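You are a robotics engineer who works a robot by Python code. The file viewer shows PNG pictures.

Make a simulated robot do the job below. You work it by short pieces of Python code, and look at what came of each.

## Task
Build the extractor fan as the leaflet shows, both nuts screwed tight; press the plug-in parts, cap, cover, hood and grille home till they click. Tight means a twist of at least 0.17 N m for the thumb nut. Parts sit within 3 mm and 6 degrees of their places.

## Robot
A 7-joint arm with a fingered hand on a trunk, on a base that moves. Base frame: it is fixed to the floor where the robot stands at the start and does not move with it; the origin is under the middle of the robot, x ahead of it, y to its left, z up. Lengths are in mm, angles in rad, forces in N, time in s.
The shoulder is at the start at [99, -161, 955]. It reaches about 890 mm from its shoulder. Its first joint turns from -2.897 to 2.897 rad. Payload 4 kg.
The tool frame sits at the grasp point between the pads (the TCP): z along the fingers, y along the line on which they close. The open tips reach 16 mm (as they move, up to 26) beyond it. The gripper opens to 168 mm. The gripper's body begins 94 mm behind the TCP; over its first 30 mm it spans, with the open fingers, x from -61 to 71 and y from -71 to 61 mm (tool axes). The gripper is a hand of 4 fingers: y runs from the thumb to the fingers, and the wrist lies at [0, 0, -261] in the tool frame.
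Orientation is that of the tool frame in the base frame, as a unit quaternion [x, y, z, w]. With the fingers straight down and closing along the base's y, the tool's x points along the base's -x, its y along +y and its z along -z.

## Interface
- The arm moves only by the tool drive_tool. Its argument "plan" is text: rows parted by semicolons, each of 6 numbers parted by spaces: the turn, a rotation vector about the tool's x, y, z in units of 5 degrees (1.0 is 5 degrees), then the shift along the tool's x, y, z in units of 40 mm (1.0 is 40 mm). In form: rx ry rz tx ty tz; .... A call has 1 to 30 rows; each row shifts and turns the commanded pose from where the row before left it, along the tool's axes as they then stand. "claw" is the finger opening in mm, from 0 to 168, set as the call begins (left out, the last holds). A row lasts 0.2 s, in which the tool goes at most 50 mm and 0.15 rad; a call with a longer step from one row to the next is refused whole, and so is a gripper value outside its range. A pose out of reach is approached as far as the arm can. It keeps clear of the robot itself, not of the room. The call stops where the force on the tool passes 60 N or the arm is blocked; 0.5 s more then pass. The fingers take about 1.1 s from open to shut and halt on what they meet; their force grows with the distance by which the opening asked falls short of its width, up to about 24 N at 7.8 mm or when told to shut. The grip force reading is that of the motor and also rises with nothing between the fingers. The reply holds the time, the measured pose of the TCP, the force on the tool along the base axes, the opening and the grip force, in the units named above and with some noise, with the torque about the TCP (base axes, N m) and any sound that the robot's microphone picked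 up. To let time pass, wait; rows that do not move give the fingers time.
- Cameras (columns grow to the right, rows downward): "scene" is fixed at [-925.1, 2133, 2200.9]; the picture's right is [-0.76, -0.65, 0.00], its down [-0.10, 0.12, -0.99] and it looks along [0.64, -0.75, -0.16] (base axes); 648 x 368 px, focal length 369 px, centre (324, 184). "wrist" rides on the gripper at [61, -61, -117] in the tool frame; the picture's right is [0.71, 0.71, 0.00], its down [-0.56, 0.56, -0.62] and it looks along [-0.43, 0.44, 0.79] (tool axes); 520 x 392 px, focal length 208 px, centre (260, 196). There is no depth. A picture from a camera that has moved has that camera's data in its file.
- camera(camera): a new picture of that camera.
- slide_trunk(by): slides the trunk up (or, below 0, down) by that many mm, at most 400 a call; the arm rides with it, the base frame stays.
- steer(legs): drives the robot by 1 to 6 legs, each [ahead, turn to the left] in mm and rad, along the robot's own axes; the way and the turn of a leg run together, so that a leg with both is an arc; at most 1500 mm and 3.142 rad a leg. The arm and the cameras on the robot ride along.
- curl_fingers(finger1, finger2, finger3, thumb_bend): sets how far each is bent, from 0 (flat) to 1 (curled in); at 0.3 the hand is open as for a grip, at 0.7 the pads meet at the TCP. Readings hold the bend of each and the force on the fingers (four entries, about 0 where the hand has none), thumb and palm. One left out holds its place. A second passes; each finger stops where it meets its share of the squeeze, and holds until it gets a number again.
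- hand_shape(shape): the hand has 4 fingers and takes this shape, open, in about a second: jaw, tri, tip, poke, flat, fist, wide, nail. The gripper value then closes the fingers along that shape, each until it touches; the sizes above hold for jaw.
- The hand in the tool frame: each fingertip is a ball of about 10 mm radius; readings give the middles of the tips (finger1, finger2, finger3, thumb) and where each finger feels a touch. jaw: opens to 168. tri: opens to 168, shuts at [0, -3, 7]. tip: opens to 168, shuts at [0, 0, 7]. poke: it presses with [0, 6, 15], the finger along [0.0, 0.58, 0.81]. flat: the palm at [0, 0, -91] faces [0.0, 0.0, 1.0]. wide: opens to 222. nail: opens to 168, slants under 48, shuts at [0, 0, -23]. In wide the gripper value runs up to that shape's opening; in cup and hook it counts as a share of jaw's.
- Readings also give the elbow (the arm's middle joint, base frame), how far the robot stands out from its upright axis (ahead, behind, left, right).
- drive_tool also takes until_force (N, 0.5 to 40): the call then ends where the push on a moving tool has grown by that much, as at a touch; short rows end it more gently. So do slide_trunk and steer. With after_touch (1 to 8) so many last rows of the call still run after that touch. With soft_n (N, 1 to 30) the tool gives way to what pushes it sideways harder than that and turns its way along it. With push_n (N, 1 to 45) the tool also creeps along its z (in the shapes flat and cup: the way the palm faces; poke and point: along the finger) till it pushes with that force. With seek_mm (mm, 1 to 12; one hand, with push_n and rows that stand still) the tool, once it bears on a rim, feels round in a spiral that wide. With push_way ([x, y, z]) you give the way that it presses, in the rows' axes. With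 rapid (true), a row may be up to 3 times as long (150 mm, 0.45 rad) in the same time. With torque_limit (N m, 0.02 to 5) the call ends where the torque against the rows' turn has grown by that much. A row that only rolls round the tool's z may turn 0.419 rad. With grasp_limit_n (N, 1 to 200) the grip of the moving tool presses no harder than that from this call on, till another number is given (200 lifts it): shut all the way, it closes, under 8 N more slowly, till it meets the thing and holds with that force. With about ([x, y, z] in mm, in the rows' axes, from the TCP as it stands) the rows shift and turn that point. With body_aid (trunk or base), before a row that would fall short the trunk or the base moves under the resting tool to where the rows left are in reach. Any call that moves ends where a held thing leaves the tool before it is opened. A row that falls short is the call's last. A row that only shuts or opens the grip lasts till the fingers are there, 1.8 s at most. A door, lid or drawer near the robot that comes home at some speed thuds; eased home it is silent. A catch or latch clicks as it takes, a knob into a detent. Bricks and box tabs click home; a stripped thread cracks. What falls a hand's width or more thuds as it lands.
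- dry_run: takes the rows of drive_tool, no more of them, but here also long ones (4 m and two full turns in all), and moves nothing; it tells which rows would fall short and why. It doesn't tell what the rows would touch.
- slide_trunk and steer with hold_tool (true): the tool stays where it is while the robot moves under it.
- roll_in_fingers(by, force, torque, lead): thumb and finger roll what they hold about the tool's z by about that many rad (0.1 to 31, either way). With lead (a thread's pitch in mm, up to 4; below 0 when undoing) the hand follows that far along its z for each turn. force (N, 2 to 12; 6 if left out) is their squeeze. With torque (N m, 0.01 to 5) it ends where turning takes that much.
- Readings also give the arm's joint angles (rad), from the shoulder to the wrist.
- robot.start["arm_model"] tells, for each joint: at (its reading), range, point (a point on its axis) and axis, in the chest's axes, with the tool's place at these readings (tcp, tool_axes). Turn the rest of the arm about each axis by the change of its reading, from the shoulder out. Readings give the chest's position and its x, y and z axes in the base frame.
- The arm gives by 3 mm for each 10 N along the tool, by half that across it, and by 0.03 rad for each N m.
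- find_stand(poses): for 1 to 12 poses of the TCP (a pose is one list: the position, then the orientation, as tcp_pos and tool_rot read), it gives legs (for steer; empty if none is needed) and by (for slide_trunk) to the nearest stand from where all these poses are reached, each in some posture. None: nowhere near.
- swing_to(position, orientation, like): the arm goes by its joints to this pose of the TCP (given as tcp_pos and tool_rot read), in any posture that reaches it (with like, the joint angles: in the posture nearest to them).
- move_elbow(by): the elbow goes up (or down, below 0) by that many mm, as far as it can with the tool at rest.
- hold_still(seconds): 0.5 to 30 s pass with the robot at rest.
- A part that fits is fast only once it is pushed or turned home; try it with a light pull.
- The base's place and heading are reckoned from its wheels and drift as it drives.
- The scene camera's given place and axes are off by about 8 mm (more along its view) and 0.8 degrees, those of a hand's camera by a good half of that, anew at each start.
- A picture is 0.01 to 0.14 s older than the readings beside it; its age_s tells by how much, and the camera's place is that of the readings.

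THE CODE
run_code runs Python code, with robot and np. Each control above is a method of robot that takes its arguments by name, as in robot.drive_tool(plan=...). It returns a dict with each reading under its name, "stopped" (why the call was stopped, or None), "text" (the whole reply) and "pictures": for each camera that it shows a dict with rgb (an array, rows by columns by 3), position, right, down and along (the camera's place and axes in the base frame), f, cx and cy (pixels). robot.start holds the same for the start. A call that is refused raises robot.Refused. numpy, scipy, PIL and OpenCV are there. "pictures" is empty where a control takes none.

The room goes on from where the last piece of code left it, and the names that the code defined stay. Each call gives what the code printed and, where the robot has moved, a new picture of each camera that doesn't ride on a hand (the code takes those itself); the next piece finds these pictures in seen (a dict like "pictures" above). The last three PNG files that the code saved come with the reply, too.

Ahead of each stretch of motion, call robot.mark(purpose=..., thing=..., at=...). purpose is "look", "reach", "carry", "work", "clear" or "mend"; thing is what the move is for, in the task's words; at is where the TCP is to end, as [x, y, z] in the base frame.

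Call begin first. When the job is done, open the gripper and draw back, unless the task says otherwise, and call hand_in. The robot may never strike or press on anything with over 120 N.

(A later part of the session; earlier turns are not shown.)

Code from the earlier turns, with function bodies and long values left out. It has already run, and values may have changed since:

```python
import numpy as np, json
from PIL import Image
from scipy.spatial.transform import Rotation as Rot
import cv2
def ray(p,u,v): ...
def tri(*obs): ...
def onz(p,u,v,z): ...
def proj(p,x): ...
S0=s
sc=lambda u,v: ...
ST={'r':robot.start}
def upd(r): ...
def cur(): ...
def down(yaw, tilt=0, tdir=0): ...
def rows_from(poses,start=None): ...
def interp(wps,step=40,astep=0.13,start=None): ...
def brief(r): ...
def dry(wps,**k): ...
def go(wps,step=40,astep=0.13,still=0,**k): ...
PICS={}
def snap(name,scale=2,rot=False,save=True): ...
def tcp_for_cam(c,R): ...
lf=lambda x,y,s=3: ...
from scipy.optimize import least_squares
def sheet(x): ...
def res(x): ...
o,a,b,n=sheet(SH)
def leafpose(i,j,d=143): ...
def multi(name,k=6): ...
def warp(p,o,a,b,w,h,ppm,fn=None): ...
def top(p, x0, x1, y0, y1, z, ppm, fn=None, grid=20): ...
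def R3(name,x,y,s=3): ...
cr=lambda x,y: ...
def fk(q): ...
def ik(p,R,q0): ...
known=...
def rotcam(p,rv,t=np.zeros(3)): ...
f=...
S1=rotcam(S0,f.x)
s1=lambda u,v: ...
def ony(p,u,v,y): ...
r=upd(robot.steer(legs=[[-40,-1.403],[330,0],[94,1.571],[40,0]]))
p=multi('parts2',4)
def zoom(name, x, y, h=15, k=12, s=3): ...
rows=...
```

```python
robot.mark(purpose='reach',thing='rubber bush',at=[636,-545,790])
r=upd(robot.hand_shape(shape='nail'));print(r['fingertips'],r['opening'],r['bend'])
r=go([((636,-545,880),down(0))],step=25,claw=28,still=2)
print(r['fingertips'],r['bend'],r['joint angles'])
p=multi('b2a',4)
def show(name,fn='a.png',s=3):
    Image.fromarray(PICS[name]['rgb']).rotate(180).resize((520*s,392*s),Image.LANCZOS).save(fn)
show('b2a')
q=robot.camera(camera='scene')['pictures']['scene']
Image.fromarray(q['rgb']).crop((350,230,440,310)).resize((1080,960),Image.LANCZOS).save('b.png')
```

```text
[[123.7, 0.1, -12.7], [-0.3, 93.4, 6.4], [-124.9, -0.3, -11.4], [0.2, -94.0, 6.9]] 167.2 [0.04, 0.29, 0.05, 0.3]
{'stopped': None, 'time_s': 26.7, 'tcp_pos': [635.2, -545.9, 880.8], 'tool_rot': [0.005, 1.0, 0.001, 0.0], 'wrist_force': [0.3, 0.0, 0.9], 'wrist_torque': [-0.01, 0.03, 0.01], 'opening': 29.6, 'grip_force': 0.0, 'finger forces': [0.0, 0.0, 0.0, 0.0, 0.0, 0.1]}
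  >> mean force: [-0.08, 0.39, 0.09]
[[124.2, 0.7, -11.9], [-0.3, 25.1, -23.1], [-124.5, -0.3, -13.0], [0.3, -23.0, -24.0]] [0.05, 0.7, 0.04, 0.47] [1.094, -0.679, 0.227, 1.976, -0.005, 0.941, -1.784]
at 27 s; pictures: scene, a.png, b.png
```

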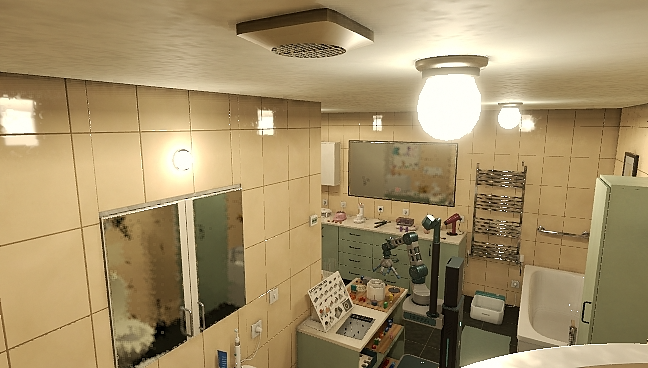

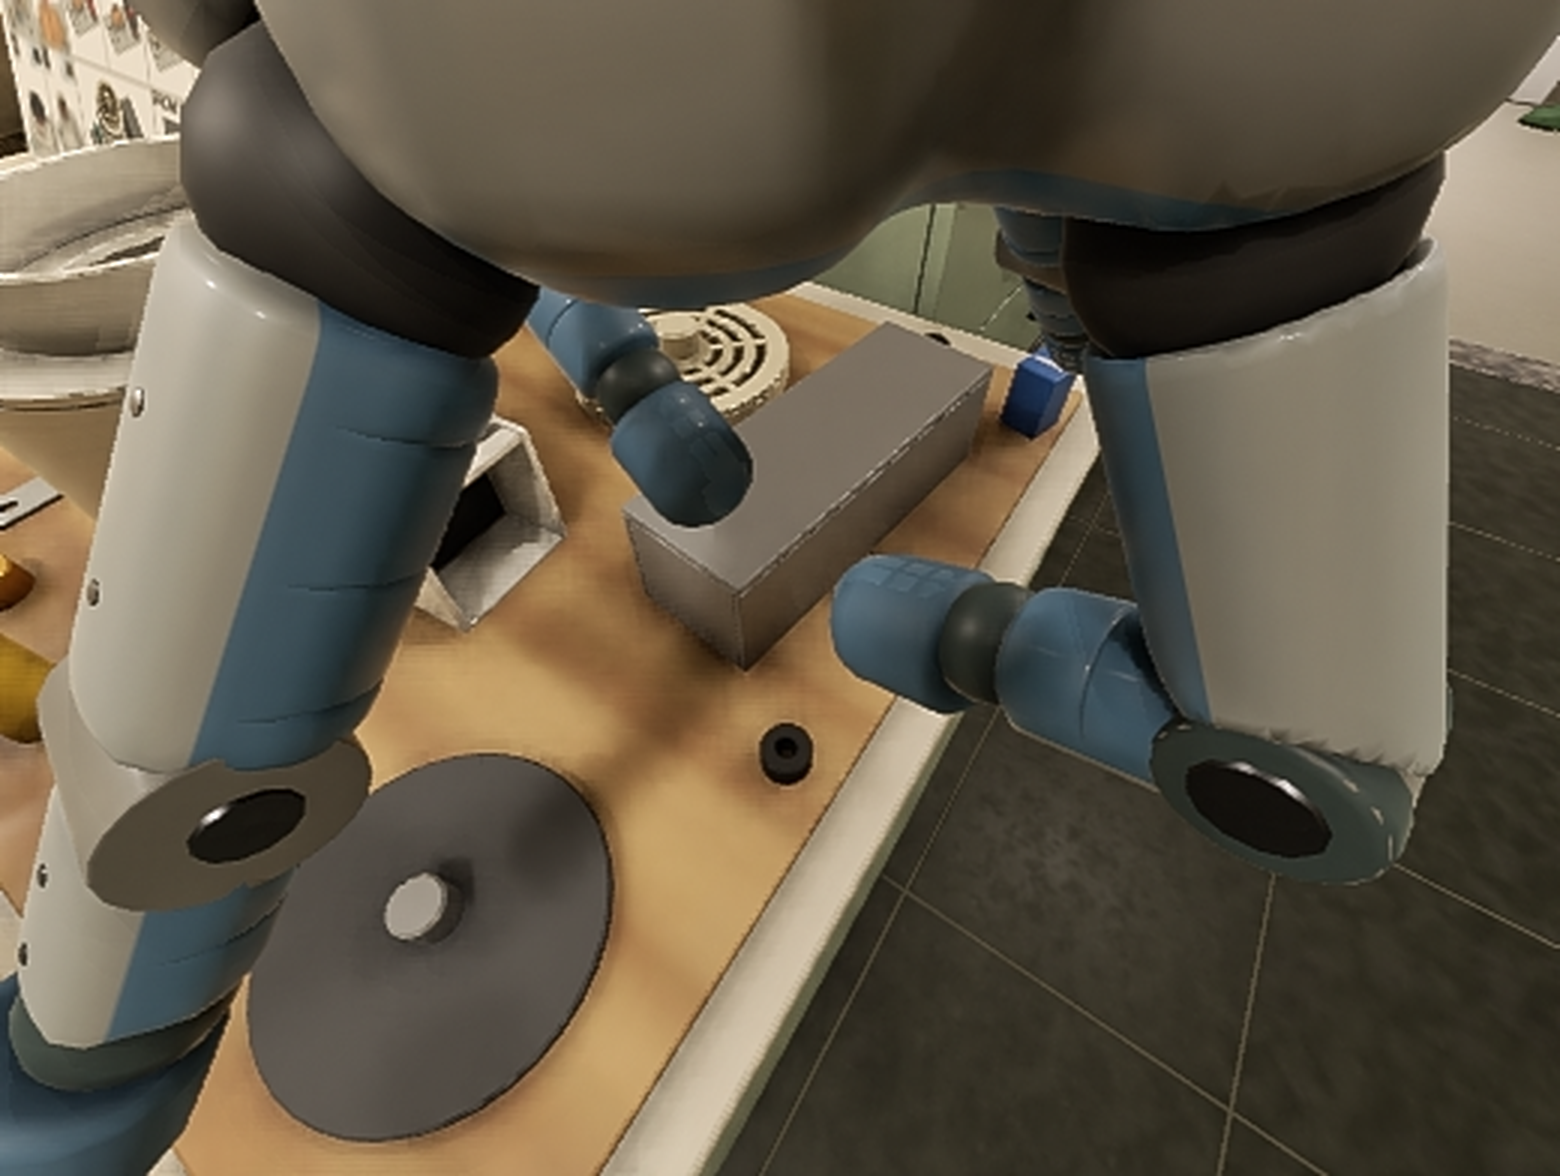

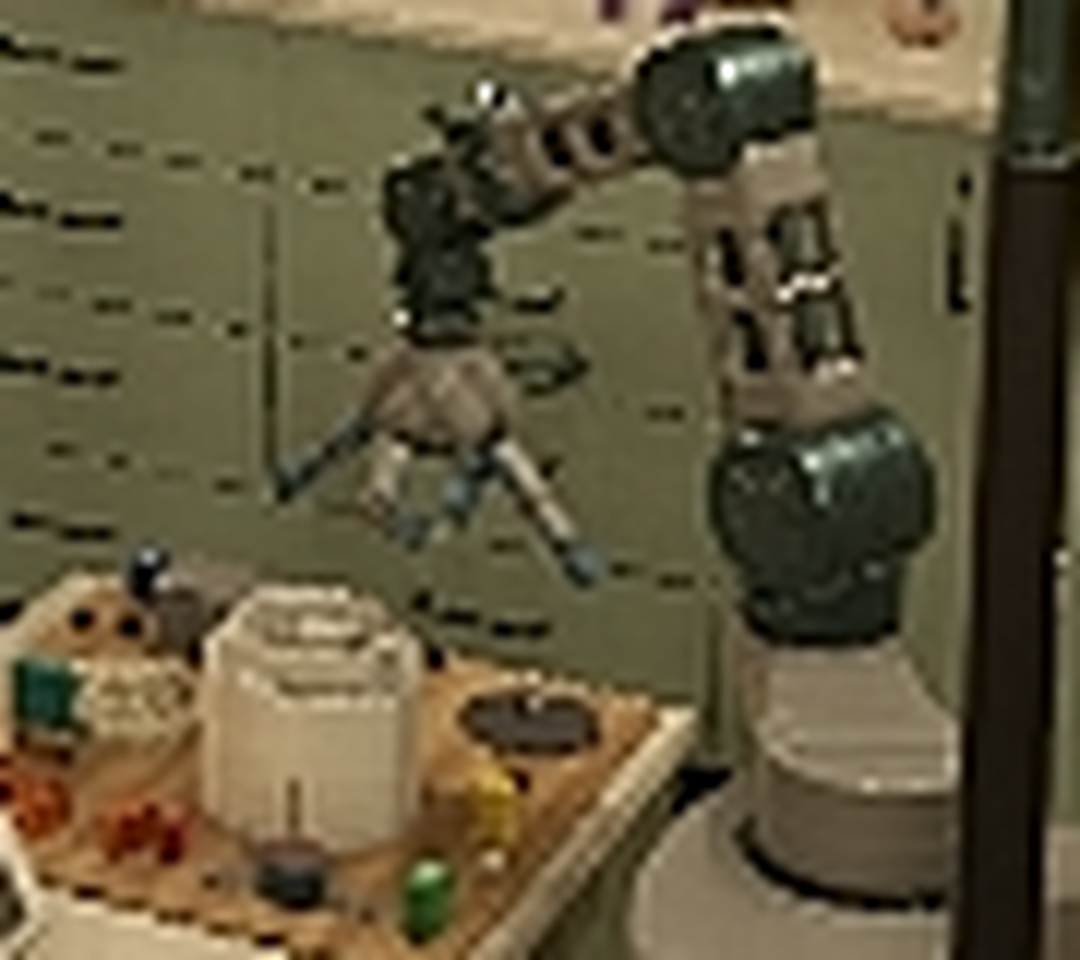

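```python
def toolcam(p,r):
    R=Rot.from_quat(r['tool_rot']).inv();q=dict(p)
    for k in ('right','down','along'):q[k]=R.apply(p[k])
    q['position']=R.apply(p['position']-np.array(r['tcp_pos']));return q
TC=toolcam(PICS['b2a'],ST['r']);print({k:v for k,v in TC.items() if k!='rgb'})
def onax(p,x,y,ax,val,s=3):
    o_,d=ray(p,520-x/s,392-y/s);return (o_+d*(val-o_[ax])/d[ax]).round(1)
for nme,uv,xx in (('knuckle axle',(1258,808),11),('mid joint',(985,640),0),('tip',(895,625),0),('tip end',(833,610),0),('tip low',(900,695),0),('knuckle low',(1330,883),10),('root',(1260,250),0),('f2 tip',(690,470),0),('f2 joint',(635,385),0),('f2 end',(715,522),0)):
    print(nme,onax(TC,*uv,0,xx))
print('f1 knuckle',onax(TC,245,825,1,-11))
for t in ST['r']['fingertips']: print((np.array([520,392])-proj(TC,t))*3)
print(tri(R3('parts2',880,1073),R3('b2a',786,746)))
print('cover top corner',tri(R3('parts2',811,983),R3('b2a',738,590)),tri(R3('parts2',665,935),R3('b2a',625,512)),tri(R3('parts2',888,622),R3('b2a',990,372)),tri(R3('parts2',784,599),R3('b2a',888,323)))
print('cover bottom',tri(R3('parts2',806,993),R3('b2a',746,669)))
print('outlet',tri(R3('parts2',530,888),R3('b2a',524,428)),tri(R3('parts2',571,917),R3('b2a',565,535)))
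```

```text
{'position': array([  59.68616896,  -61.56620808, -116.92276621]), 'right': array([ 0.70799781,  0.70626269, -0.00288044]), 'down': array([-0.5581638 ,  0.55704041, -0.61499276]), 'along': array([-0.43274414,  0.43697295,  0.78857117]), 'f': 208.0, 'cx': 260.0, 'cy': 196.0, 'age_s': 0.101}
knuckle axle [ 11.  -80.4 -53.9]
mid joint [ -0.  -46.3 -35.8]
tip [  0.  -30.7 -24. ]
tip end [  0.  -16.5 -14.7]
tip low [  0.  -35.6  -4.1]
knuckle low [ 10.  -89.7 -49.1]
root [  0.  -52.5 -95.6]
f2 tip [  0.   26.6 -25. ]
f2 joint [  0.   42.2 -38.9]
f2 end [  0.   19.7 -13.7]
f1 knuckle [ 83.2 -11.  -54.9]
[ 100.9717941  1088.91644793]
[696.37711156 479.06861293]
[1069.54354294  346.17900689]
[861.21412375 601.55816337]
(array([ 636.9, -545.8,  799.2]), [1.5, 1.5])
cover top corner (array([ 651.2, -511. ,  840.5]), [1.1, 1.1]) (array([ 647.8, -454.3,  838.1]), [1.6, 1.6]) (array([ 818.7, -498.7,  835.5]), [0.5, 0.5]) (array([ 812.1, -443.6,  839.9]), [1.4, 1.4])
cover bottom (array([ 652.4, -510.2,  789.3]), [0.8, 0.8])
outlet (array([ 643.3, -401.1,  849. ]), [1.3, 1.3]) (array([ 643.6, -400. ,  788.7]), [0.7, 0.7])
at 27 s; pictures: none, as the robot has not moved
```

```python
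def camR(p): 
    M=np.c_[p['right'],p['down'],p['along']];U,_,Vt=np.linalg.svd(M);return U@Vt
def handmask(name):
    # free picture region (rotated 3x coordinates)
    if name in('w0','leaf1'): poly=[(530,480),(1080,480),(1135,720),(1105,950),(1190,1050),(1540,1060),(1540,1170),(20,1170),(20,1060),(400,1050),(480,950),(455,720)]
    elif name=='b2a': poly=[(520,560),(800,560),(830,720),(1130,810),(1330,920),(1540,920),(1540,1170),(220,1170),(320,900),(400,750)]
    else: poly=[(560,330),(1020,330),(1090,420),(1280,770),(1310,1170),(250,1170),(330,770),(500,420)]
    m=np.zeros((392,520),np.uint8);cv2.fillPoly(m,[np.array([(520-x/3,392-y/3) for x,y in poly]).astype(np.int32)],255);return m
def rect(name,o_,a_,b_,w,h,ppm):
    p=PICS[name];g=cv2.cvtColor(warp(p,o_,a_,b_,w,h,ppm),cv2.COLOR_RGB2GRAY).astype('f4')
    q=dict(p);q['rgb']=handmask(name);m=warp(q,o_,a_,b_,w,h,ppm)>250
    return g,m
def tracks(names,o_,a_,b_,w,h,ppm=2,hw=22,sr=24,blur=1.5,thr=.85):
    G={n_:rect(n_,o_,a_,b_,w,h,ppm) for n_ in names}
    G={k:(cv2.GaussianBlur(g,(0,0),blur),m) for k,(g,m) in G.items()};out=[];used=[]
    for ref in names:
        g,m=G[ref];me=cv2.erode(m.astype(np.uint8),np.ones((2*hw+1,2*hw+1)),borderValue=0)
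        cs=cv2.goodFeaturesToTrack(g,80,.05,30,mask=me,blockSize=15)
        if cs is None: continue
        for x,y in cs[:,0].astype(int):
            if any(np.hypot(x-ux,y-uy)<25 for ux,uy in used):continue
            T=g[y-hw:y+hw+1,x-hw:x+hw+1];tr={ref:(x,y)}
            for k in names:
                if k==ref:continue
                g2,m2=G[k];H=hw+sr
                if min(x,y)<H or y+H>=g2.shape[0] or x+H>=g2.shape[1]:continue
                S=cv2.matchTemplate(g2[y-H:y+H+1,x-H:x+H+1],T,cv2.TM_CCOEFF_NORMED);j,i=np.unravel_index(S.argmax(),S.shape)
                if S[j,i]<thr or min(i,j)<1 or max(i,j)>=2*sr:continue
                x2,y2=x+i-sr,y+j-sr
                if not m2[y2-hw:y2+hw+1,x2-hw:x2+hw+1].all():continue
                dx=.5*(S[j,i-1]-S[j,i+1])/(S[j,i-1]-2*S[j,i]+S[j,i+1]);dy=.5*(S[j-1,i]-S[j+1,i])/(S[j-1,i]-2*S[j,i]+S[j+1,i])
                tr[k]=(x2+dx,y2+dy)
            if len(tr)>1:
                used.append((x,y));out.append({k:proj(PICS[k],np.array(o_)+np.array(a_)*(v[0]+.5)/ppm+np.array(b_)*(v[1]+.5)/ppm) for k,v in tr.items()})
    return out
TR=tracks(['leaf1','leaf2','leaf3','leaf4','plate1','w0'],o-n*8-a*30-b*60,a,b,460,350)
print(len(TR),{k:sum(k in t for t in TR) for k in PICS})
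M3=lambda x,y:np.array([520-x/3,392-y/3])
MAN=[{'w0':(169.3,132.5),'parts1':M3(1127,1033)},{'w0':(227,162.5),'parts1':M3(820,1060)},{'w0':(148.5,120),'parts1':M3(1230,1030)},{'w0':(217,145),'parts1':M3(920,1142)},
{'parts2':M3(880,1073),'b2a':M3(786,746)},{'parts2':M3(811,983),'b2a':M3(738,590)},{'parts2':M3(665,935),'b2a':M3(625,512)},{'parts2':M3(888,622),'b2a':M3(990,372)},{'parts2':M3(784,599),'b2a':M3(888,323)},{'parts2':M3(571,917),'b2a':M3(565,535)},{'parts2':M3(530,888),'b2a':M3(524,428)},
{'plate1':M3(977,595),'leaf1':M3(1022,1141),'w0':(275,248.5),'parts1':M3(345,683)}]
from scipy.sparse import lil_matrix
RC0=np.array([[.7071,.7071,0],[-.5574,.5576,-.6152],[-.4348,.4352,.7884]]).T
def corr(p,x,dv=np.zeros(6)):
    # x: mount error (camera-axes rotvec, camera-axes shift), dv: per view
    R=camR(p);R2_=R@Rot.from_rotvec(x[:3]+dv[:3]).as_matrix();q=dict(p)
    q['right'],q['down'],q['along']=R2_.T;q['position']=p['position']+R@(x[3:6]+dv[3:]);return q
def BA(T,x0=np.zeros(6),extra=None,sig=.4):
    names=sorted({k for t in T for k in t});nv=len(names)
    X0=np.array([tri(*[(corr(PICS[k],x0),*v) for k,v in t.items()])[0] for t in T])
    idx={k:[i for i,t in enumerate(T) if k in t] for k in names};uv={k:np.array([T[i][k] for i in idx[k]],float) for k in names}
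    def res(z):
        X=z[6+6*nv:].reshape(-1,3);out=[z[:3]/.008,z[3:6]/4,(z[6:6+6*nv].reshape(-1,6)/np.array([.002]*3+[.5]*3)).ravel()]
        for j,k in enumerate(names):
            c=corr(PICS[k],z[:6],z[6+6*j:12+6*j]);d=X[idx[k]]-c['position'];zz=d@c['along']
            out.append(((np.c_[260+208*(d@c['right'])/zz,196+208*(d@c['down'])/zz]-uv[k])/sig).ravel())
        if extra: out.append(extra(z[:6],X))
        return np.concatenate(out)
    z0=np.r_[x0,np.zeros(6*nv),X0.ravel()]
    f=least_squares(res,z0,loss='soft_l1',x_scale=np.r_[[.003]*3,[1]*3,([.003]*3+[1]*3)*nv,np.ones(X0.size)],max_nfev=40)
    C=np.linalg.inv(f.jac.T@f.jac);print('mount',f.x[:6].round(4),'sd',np.sqrt(np.diag(C))[:6].round(4),'rms px',(np.sqrt(np.mean(f.fun[6+6*nv:]**2))*sig).round(2))
    return f.x[:6],{k:f.x[6+6*j:12+6*j] for j,k in enumerate(names)},f.x[6+6*nv:].reshape(-1,3)
CAL,DV,XX=BA(TR+MAN)
for k,v in DV.items():print(k,v.round(4))
print(XX[-len(MAN):].round(1))
```

```text
94 {'leaf1': 83, 'leaf2': 36, 'leaf3': 41, 'leaf4': 19, 'plate1': 28, 'parts1': 0, 'w0': 0, 'parts2': 0, 'b2a': 0}
mount [ 6.4000e-03  7.0000e-04 -5.1000e-03  1.7748e+00  2.8371e+00  4.5842e+00] sd [3.8000e-03 3.3000e-03 2.6000e-03 2.7311e+00 1.2954e+00 1.4737e+00] rms px 0.19
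b2a [-1.000e-04 -0.000e+00  2.000e-04  1.383e-01 -5.600e-02 -1.690e-01]
leaf1 [ 0.0033  0.0059 -0.003   0.57   -0.916   0.7353]
leaf2 [3.000e-04 1.500e-03 5.000e-04 7.937e-01 8.850e-02 7.223e-01]
leaf3 [-4.0000e-04 -2.1000e-03  8.0000e-04 -1.1329e+00  1.2140e-01 -8.3970e-01]
leaf4 [-6.000e-04 -8.000e-04  2.000e-04 -3.161e-01  1.679e-01 -1.533e-01]
parts1 [ 0.0001  0.0007  0.0007  0.0551 -0.0878  0.0334]
parts2 [-4.000e-04  2.000e-04 -4.000e-04 -6.200e-02  8.990e-02  2.014e-01]
plate1 [-7.000e-04  1.000e-04 -2.000e-04 -1.580e-02  1.122e-01 -2.315e-01]
w0 [ 0.0002 -0.004  -0.0003 -0.1686  0.0552 -0.0515]
[[ 484.5 -382.9  794.9]
 [ 456.  -261.9  793.4]
 [ 491.9 -423.8  795.2]
 [ 438.  -301.3  795.9]
 [ 638.9 -543.   798.4]
 [ 653.1 -508.   838.9]
 [ 649.5 -451.6  836.2]
 [ 820.6 -494.5  832.7]
 [ 813.5 -439.9  837.2]
 [ 645.  -397.6  786.4]
 [ 644.9 -398.3  846.4]
 [ 584.9   30.2  783.9]]
at 27 s; pictures: none, as the robot has not moved
```

```python
robot.mark(purpose='reach',thing='rubber bush',at=[638,-544,809])
r=upd(robot.hand_shape(shape='jaw'))
r=go([((638,-544,878),down(10),8),((638,-544,840),down(15),10)],astep=.06,claw=34,still=2)
print(r['fingertips'],r['bend'])
READ={}
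def look(name,k=3,fn='a.png'):
    p=multi(name,k);READ[name]=ST['r']
    if fn:show(name,fn)
    return p
p=look('b2b')
```

```text
{'stopped': None, 'time_s': 29.9, 'tcp_pos': [640.3, -539.8, 851.8], 'tool_rot': [-0.129, 0.991, 0.024, 0.002], 'wrist_force': [3.7, 3.2, 29.8], 'wrist_torque': [1.71, 0.46, -0.28], 'opening': 45.1, 'grip_force': 17.3, 'finger forces': [0.0, 30.1, 0.0, 0.0, 0.1, 0.0]}
  >> mean force: [2.23, 6.5, 32.93] | touch: [-, [2.0, 56.1, 14.8], -, -]
[[26.9, 0.1, 6.8], [0.4, 53.2, 4.6], [-29.0, -0.2, 6.9], [0.5, -25.5, 6.3]] [0.62, 0.49, 0.61, 0.62]
at 30 s; pictures: scene, a.png
```

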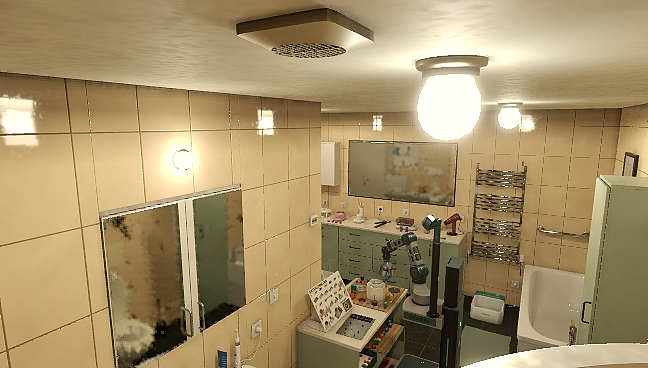

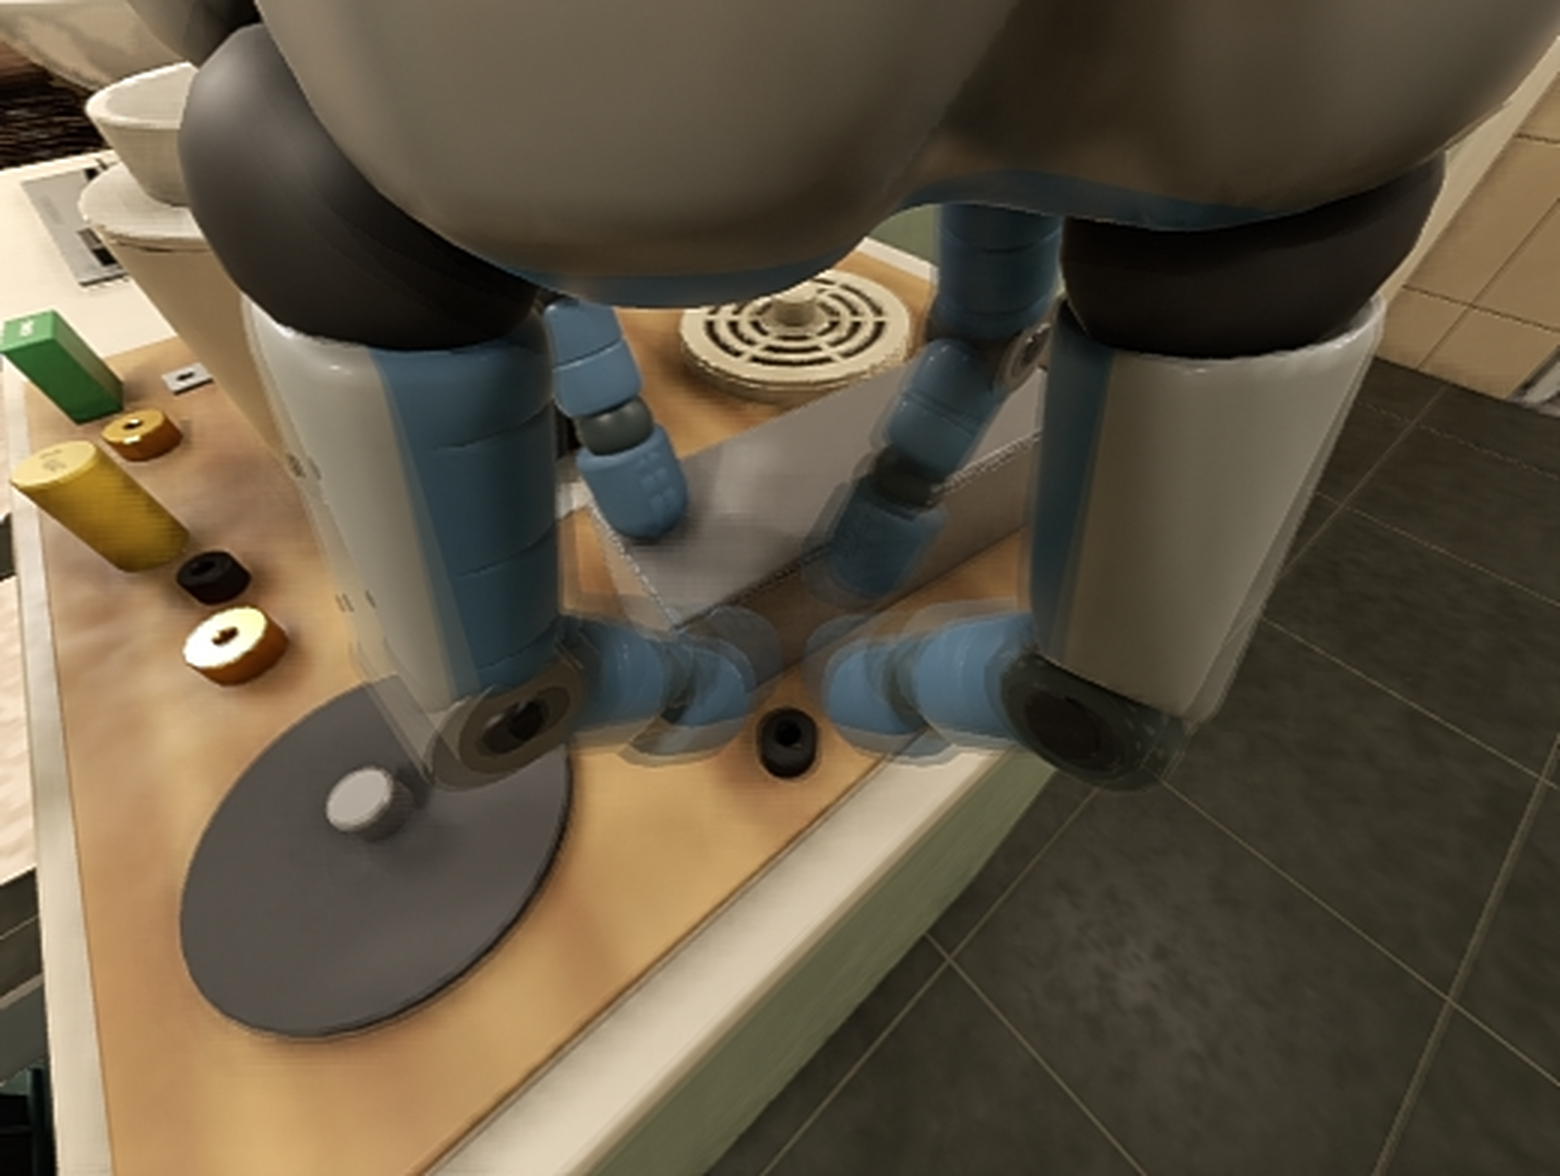

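```python
robot.mark(purpose='mend',thing='rubber bush',at=[638,-544,868])
r=upd(robot.drive_tool(plan='0 0 0 0 0 -0.3;0 0 0 0 0 -0.3;0 0 0 0 0 0;0 0 0 0 0 0;0 0 0 0 0 0'));brief(r)
print(r['fingertips'],r['bend'])
p=look('b2c')
def R3p(p,X): return ((np.array([520,392])-proj(p,X))*3).round()
print([R3p(p,X) for X in ((651.2,-511,840.5),(647.8,-454.3,838.1),(636.9,-545.8,799.2))])
```

```text
{'stopped': 'stopped in row 3: the held thing left the tool; the commanded pose is now the measured one', 'time_s': 31.3, 'tcp_pos': [639.6, -542.7, 857.6], 'tool_rot': [-0.131, 0.991, 0.002, 0.003], 'wrist_force': [-0.7, 2.6, 13.2], 'wrist_torque': [0.29, -0.12, 0.07], 'opening': 33.5, 'grip_force': 0.2, 'finger forces': [0.0, 6.1, 7.3, 0.0, 0.0, 0.1]}
  >> touch: [-, [1.4, 28.5, 18.2], [-27.9, -0.3, 17.6], -]
[[27.7, 0.1, 6.3], [-0.1, 27.0, 6.8], [-27.1, -0.1, 6.2], [-0.8, -27.0, 7.2]] [0.61, 0.61, 0.62, 0.62]
[array([766., 549.]), array([675., 449.]), array([783., 731.])]
at 31 s; pictures: scene, a.png
```

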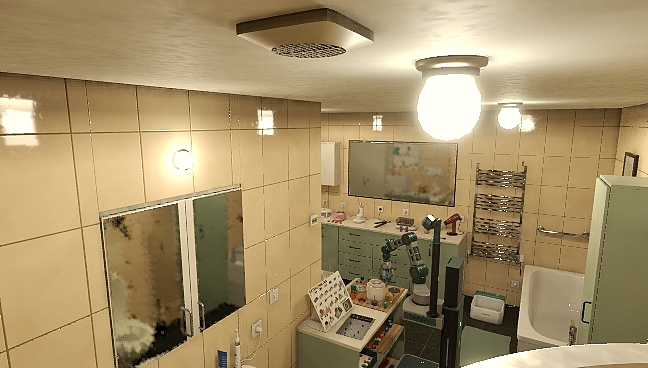

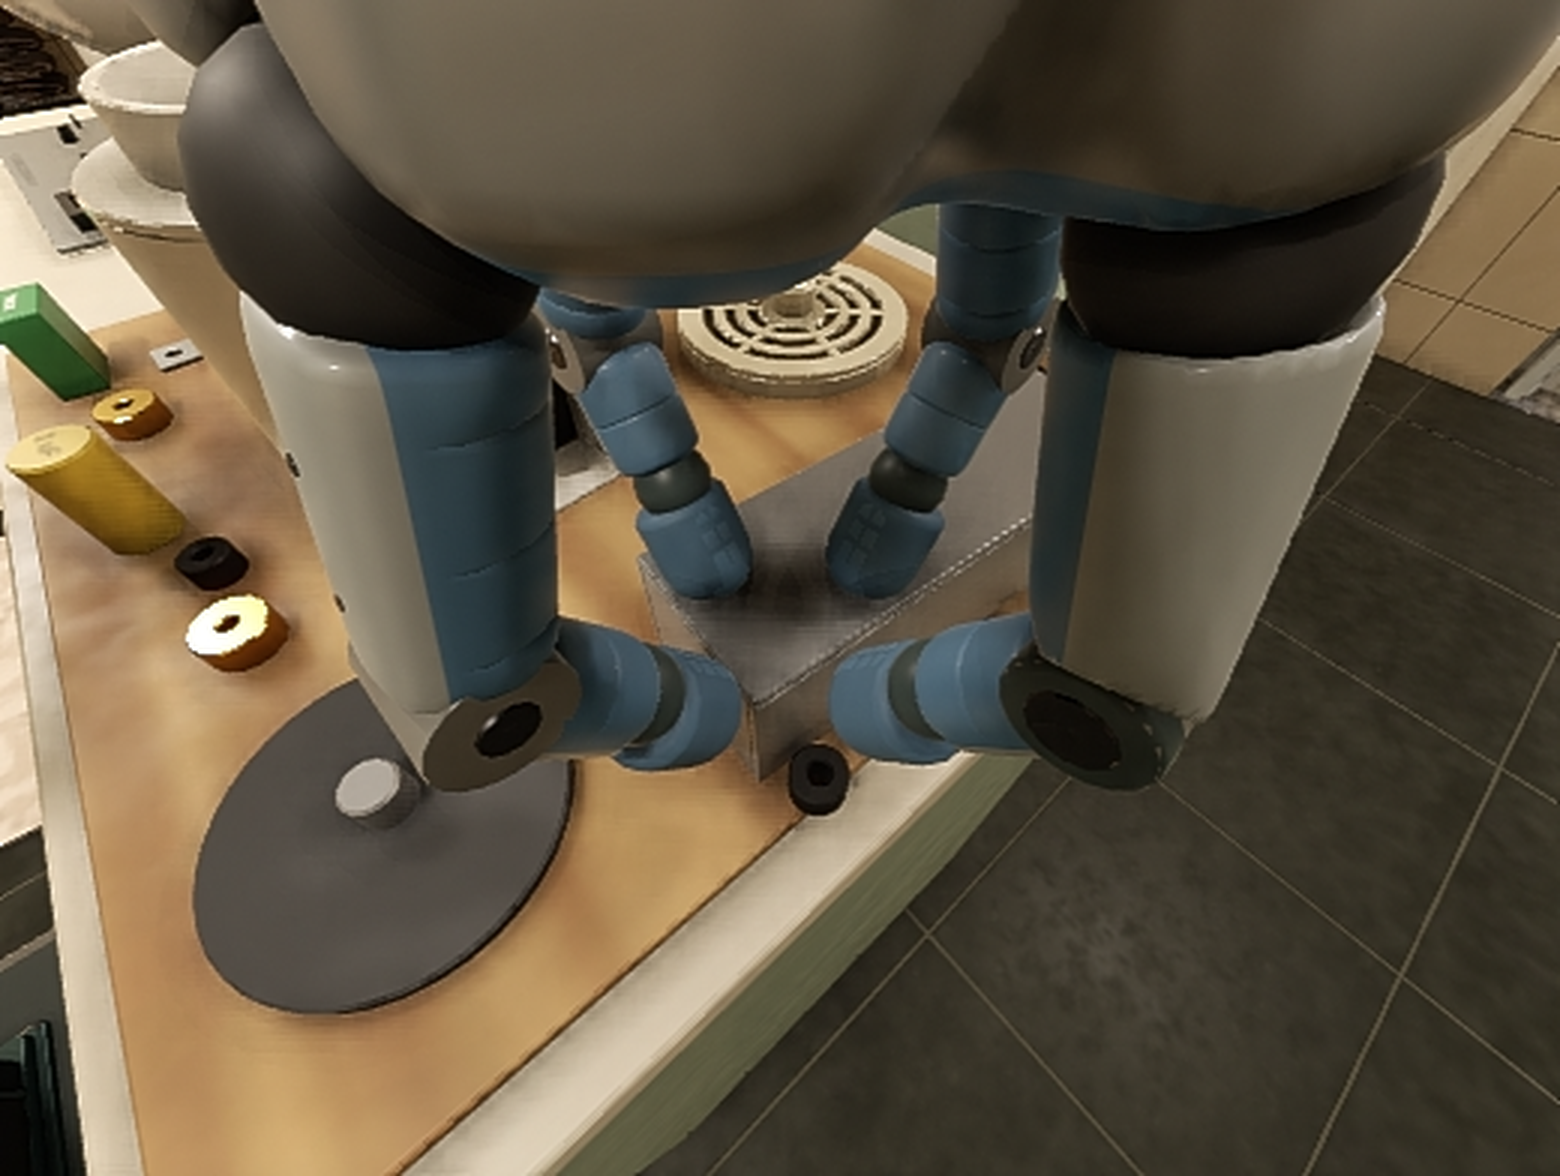

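```python
robot.mark(purpose='mend',thing='cover',at=[640,-543,885])
r=go([((640,-543,885),down(15),10)],still=2)
print(r['fingertips'],r['bend'])
p=look('b2d')
top(p,540,860,-620,-380,838,4,'b.png');
```

```text
{'stopped': None, 'time_s': 33.3, 'tcp_pos': [638.8, -545.0, 879.9], 'tool_rot': [-0.129, 0.992, -0.002, 0.001], 'wrist_force': [-0.1, 0.4, 0.3], 'wrist_torque': [-0.03, 0.01, -0.05], 'opening': 32.6, 'grip_force': 0.1, 'finger forces': [0.0, 0.0, 0.0, 0.0, 0.1, 0.0]}
  >> mean force: [-0.02, 0.1, 0.19]
[[26.3, 0.6, 6.9], [0.8, 25.5, 7.1], [-26.0, 0.6, 6.8], [-0.8, -27.0, 7.2]] [0.62, 0.62, 0.62, 0.62]
at 33 s; pictures: scene, a.png, b.png
```

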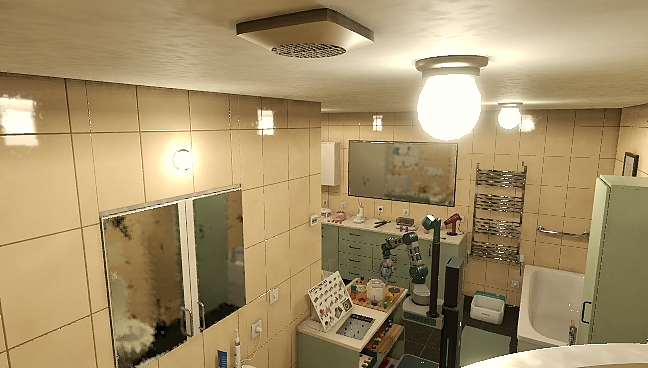

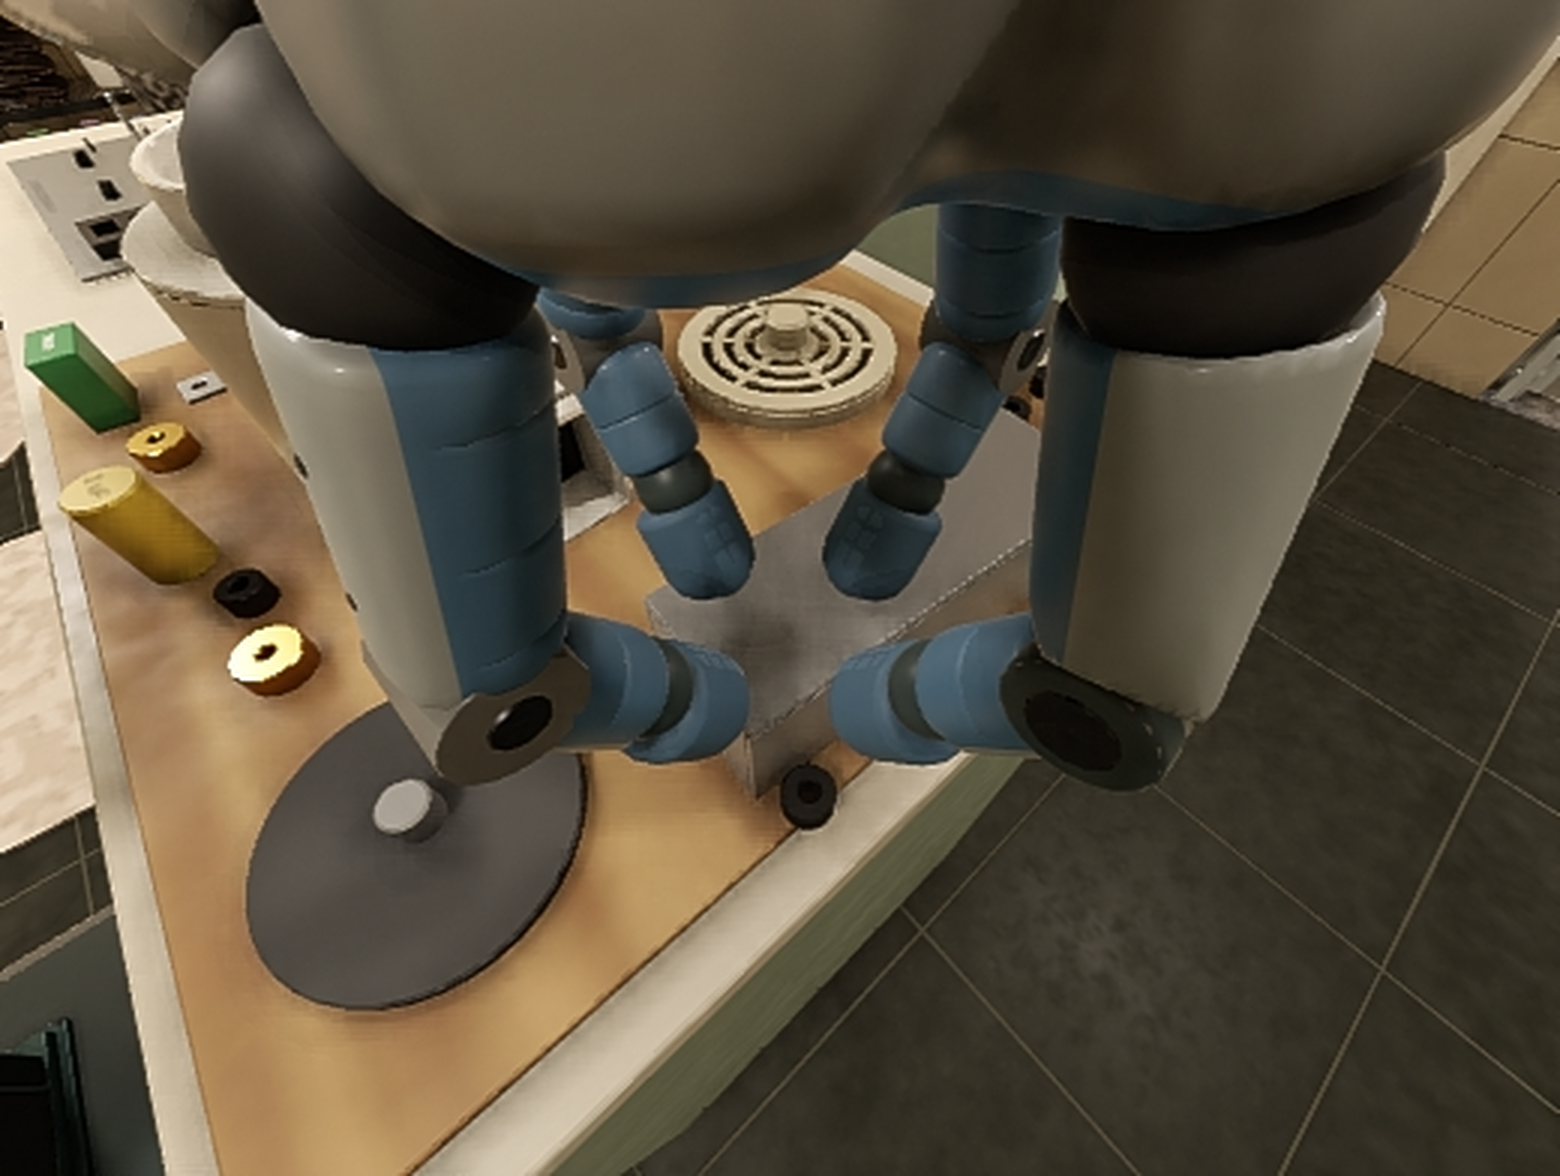

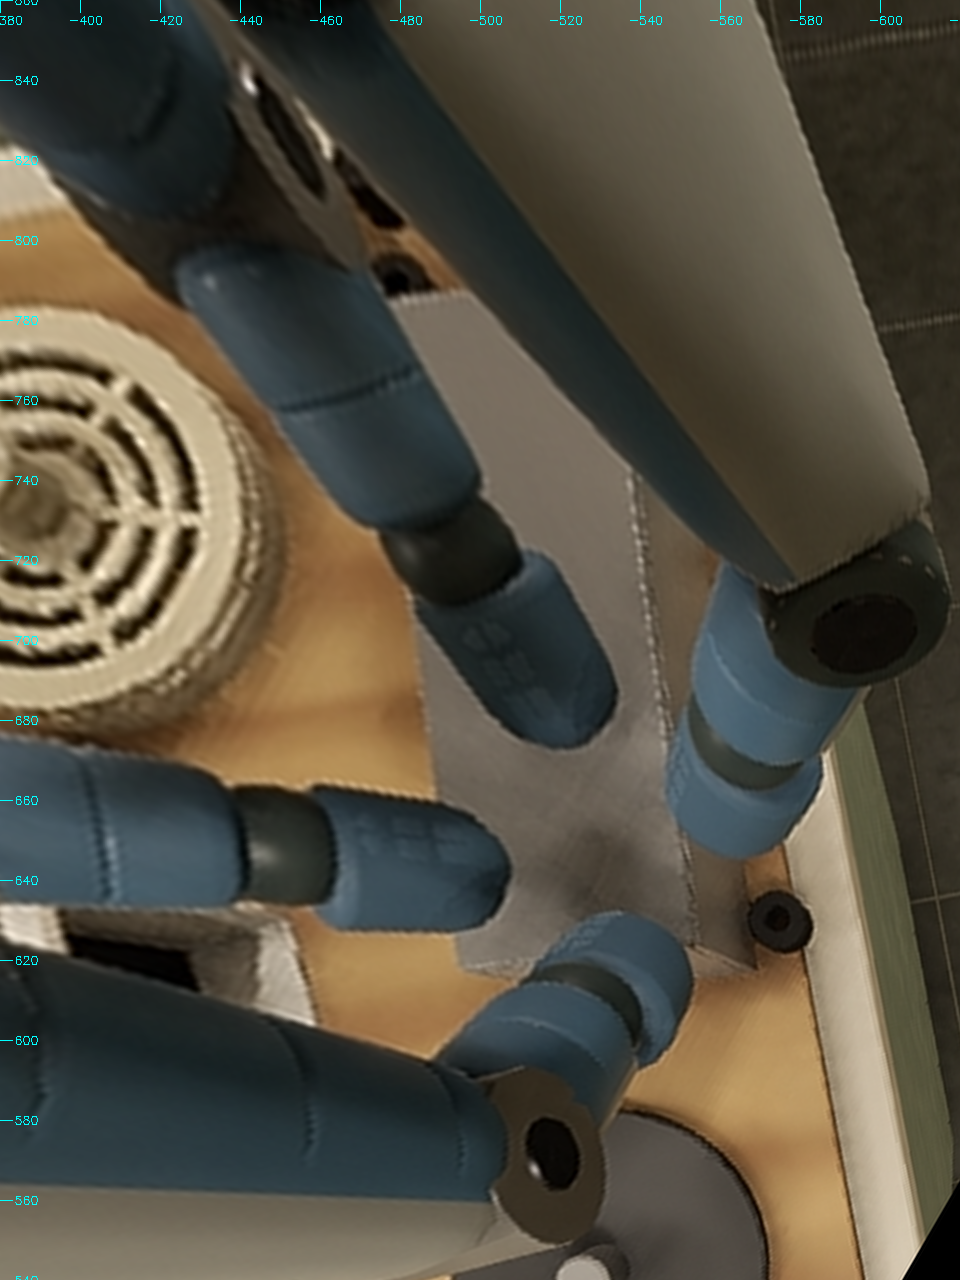

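```python
B=onz(*R3('b2d',808,792),799);print(B,onz(*R3('b2c',820,772),799))
RB=down(-37.5)
robot.mark(purpose='mend',thing='cover',at=[B[0],B[1],822])
r=go([((640,-612,872),RB,15),((640,-612,823),RB,25)],still=1)
r=go([((B[0]+1,B[1]+1,823),RB)],step=5,still=2,until_force=8)
print(r['fingertips'])
p=look('b2e')
```

```text
[ 638.5 -563.1  799. ] [ 640.  -562.2  799. ]
{'stopped': None, 'time_s': 35.9, 'tcp_pos': [639.7, -612.2, 821.7], 'tool_rot': [0.321, 0.947, 0.001, -0.003], 'wrist_force': [0.4, -0.4, -0.2], 'wrist_torque': [-0.01, -0.04, 0.01], 'opening': 32.6, 'grip_force': 0.1, 'finger forces': [0.0, 0.0, 0.1, 0.1, 0.0, 0.0]}
{'stopped': None, 'time_s': 38.6, 'tcp_pos': [639.9, -561.0, 822.6], 'tool_rot': [0.322, 0.947, -0.001, 0.003], 'wrist_force': [-0.3, -0.8, 0.1], 'wrist_torque': [0.0, -0.01, -0.01], 'opening': 32.6, 'grip_force': 0.1, 'finger forces': [0.1, 0.3, 0.0, 0.0, 0.0, 0.1]}
  >> mean force: [-0.04, -0.35, 0.19] | touch: [-, [4.6, 53.0, -16.9], -, -]
[[26.3, 0.6, 6.9], [0.8, 25.5, 7.1], [-26.0, 0.6, 6.8], [-0.8, -27.0, 7.2]]
at 39 s; pictures: scene, a.png
```

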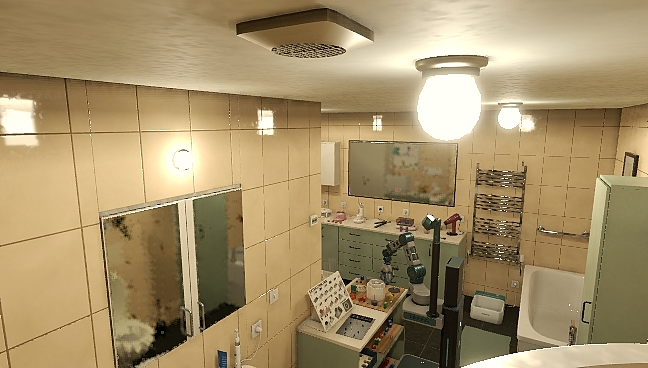

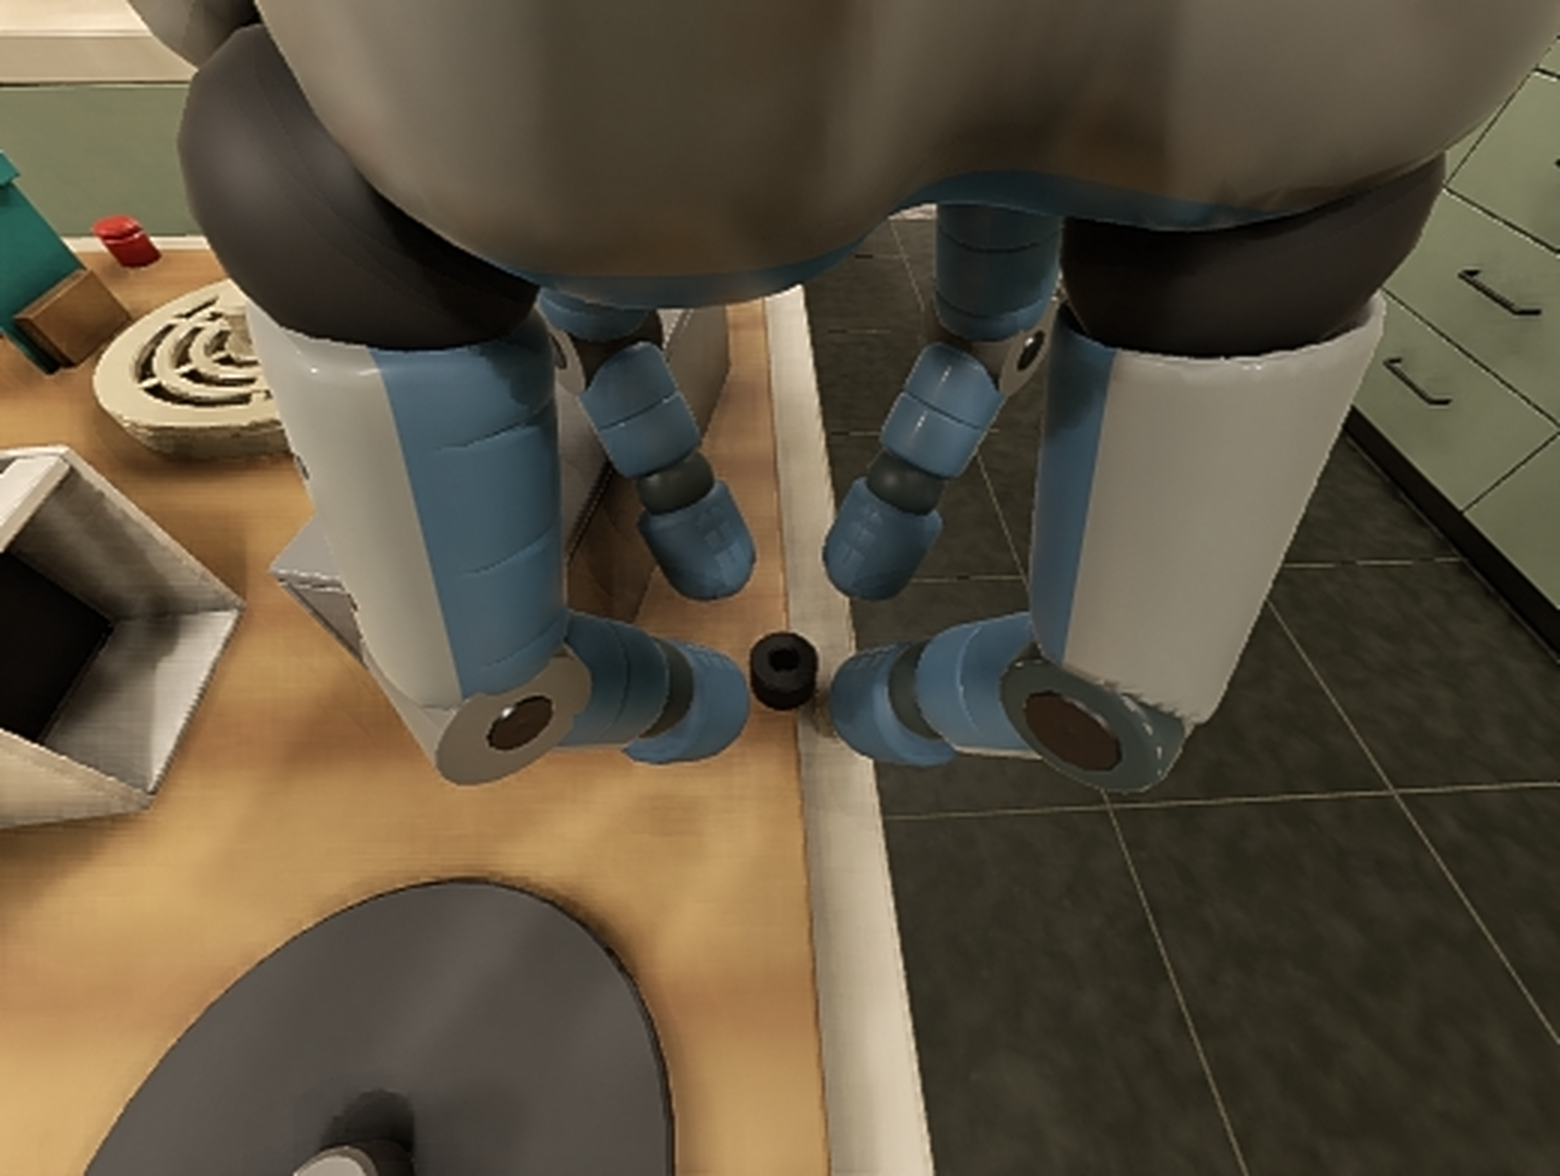

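```python
def zoomg(name,x,y,h=20,k=12,gamma=.6,s=3):
    # zoom with tick labels in rotated 3x coordinates
    im=Image.fromarray(PICS[name]['rgb']).rotate(180)
    cx,cy=int(round(x/s)),int(round(y/s))
    a_=np.array(im.crop((cx-h,cy-h,cx+h,cy+h)).resize((2*h*k,2*h*k),Image.BICUBIC)).astype(float)
    a_=(255*(a_/255)**gamma).astype(np.uint8).copy()
    x0,y0=(cx-h)*s,(cy-h)*s;st=20 if h<=30 else 50
    for X in range(int(np.ceil(x0/st))*st,x0+2*h*s,st):
        u=int((X-x0)*k/s);cv2.line(a_,(u,0),(u,8),(0,255,0),1);cv2.putText(a_,str(X),(u-12,20),0,.4,(0,255,0),1)
        for Y in range(int(np.ceil(y0/st))*st,y0+2*h*s,st):
            cv2.circle(a_,(u,int((Y-y0)*k/s)),1,(0,255,0),-1)
    for Y in range(int(np.ceil(y0/st))*st,y0+2*h*s,st):
        v=int((Y-y0)*k/s);cv2.putText(a_,str(Y),(2,v+4),0,.4,(0,255,0),1)
    return a_
Image.fromarray(np.vstack([np.hstack([zoomg('b2c',510,730),zoomg('b2c',1072,730),zoomg('b2e',784,670)]),np.hstack([zoomg('b2c',557,352),zoomg('b2c',1028,352),zoomg('b2d',808,796)])])).save('a.png')
```

```text
at 39 s; pictures: a.png
```

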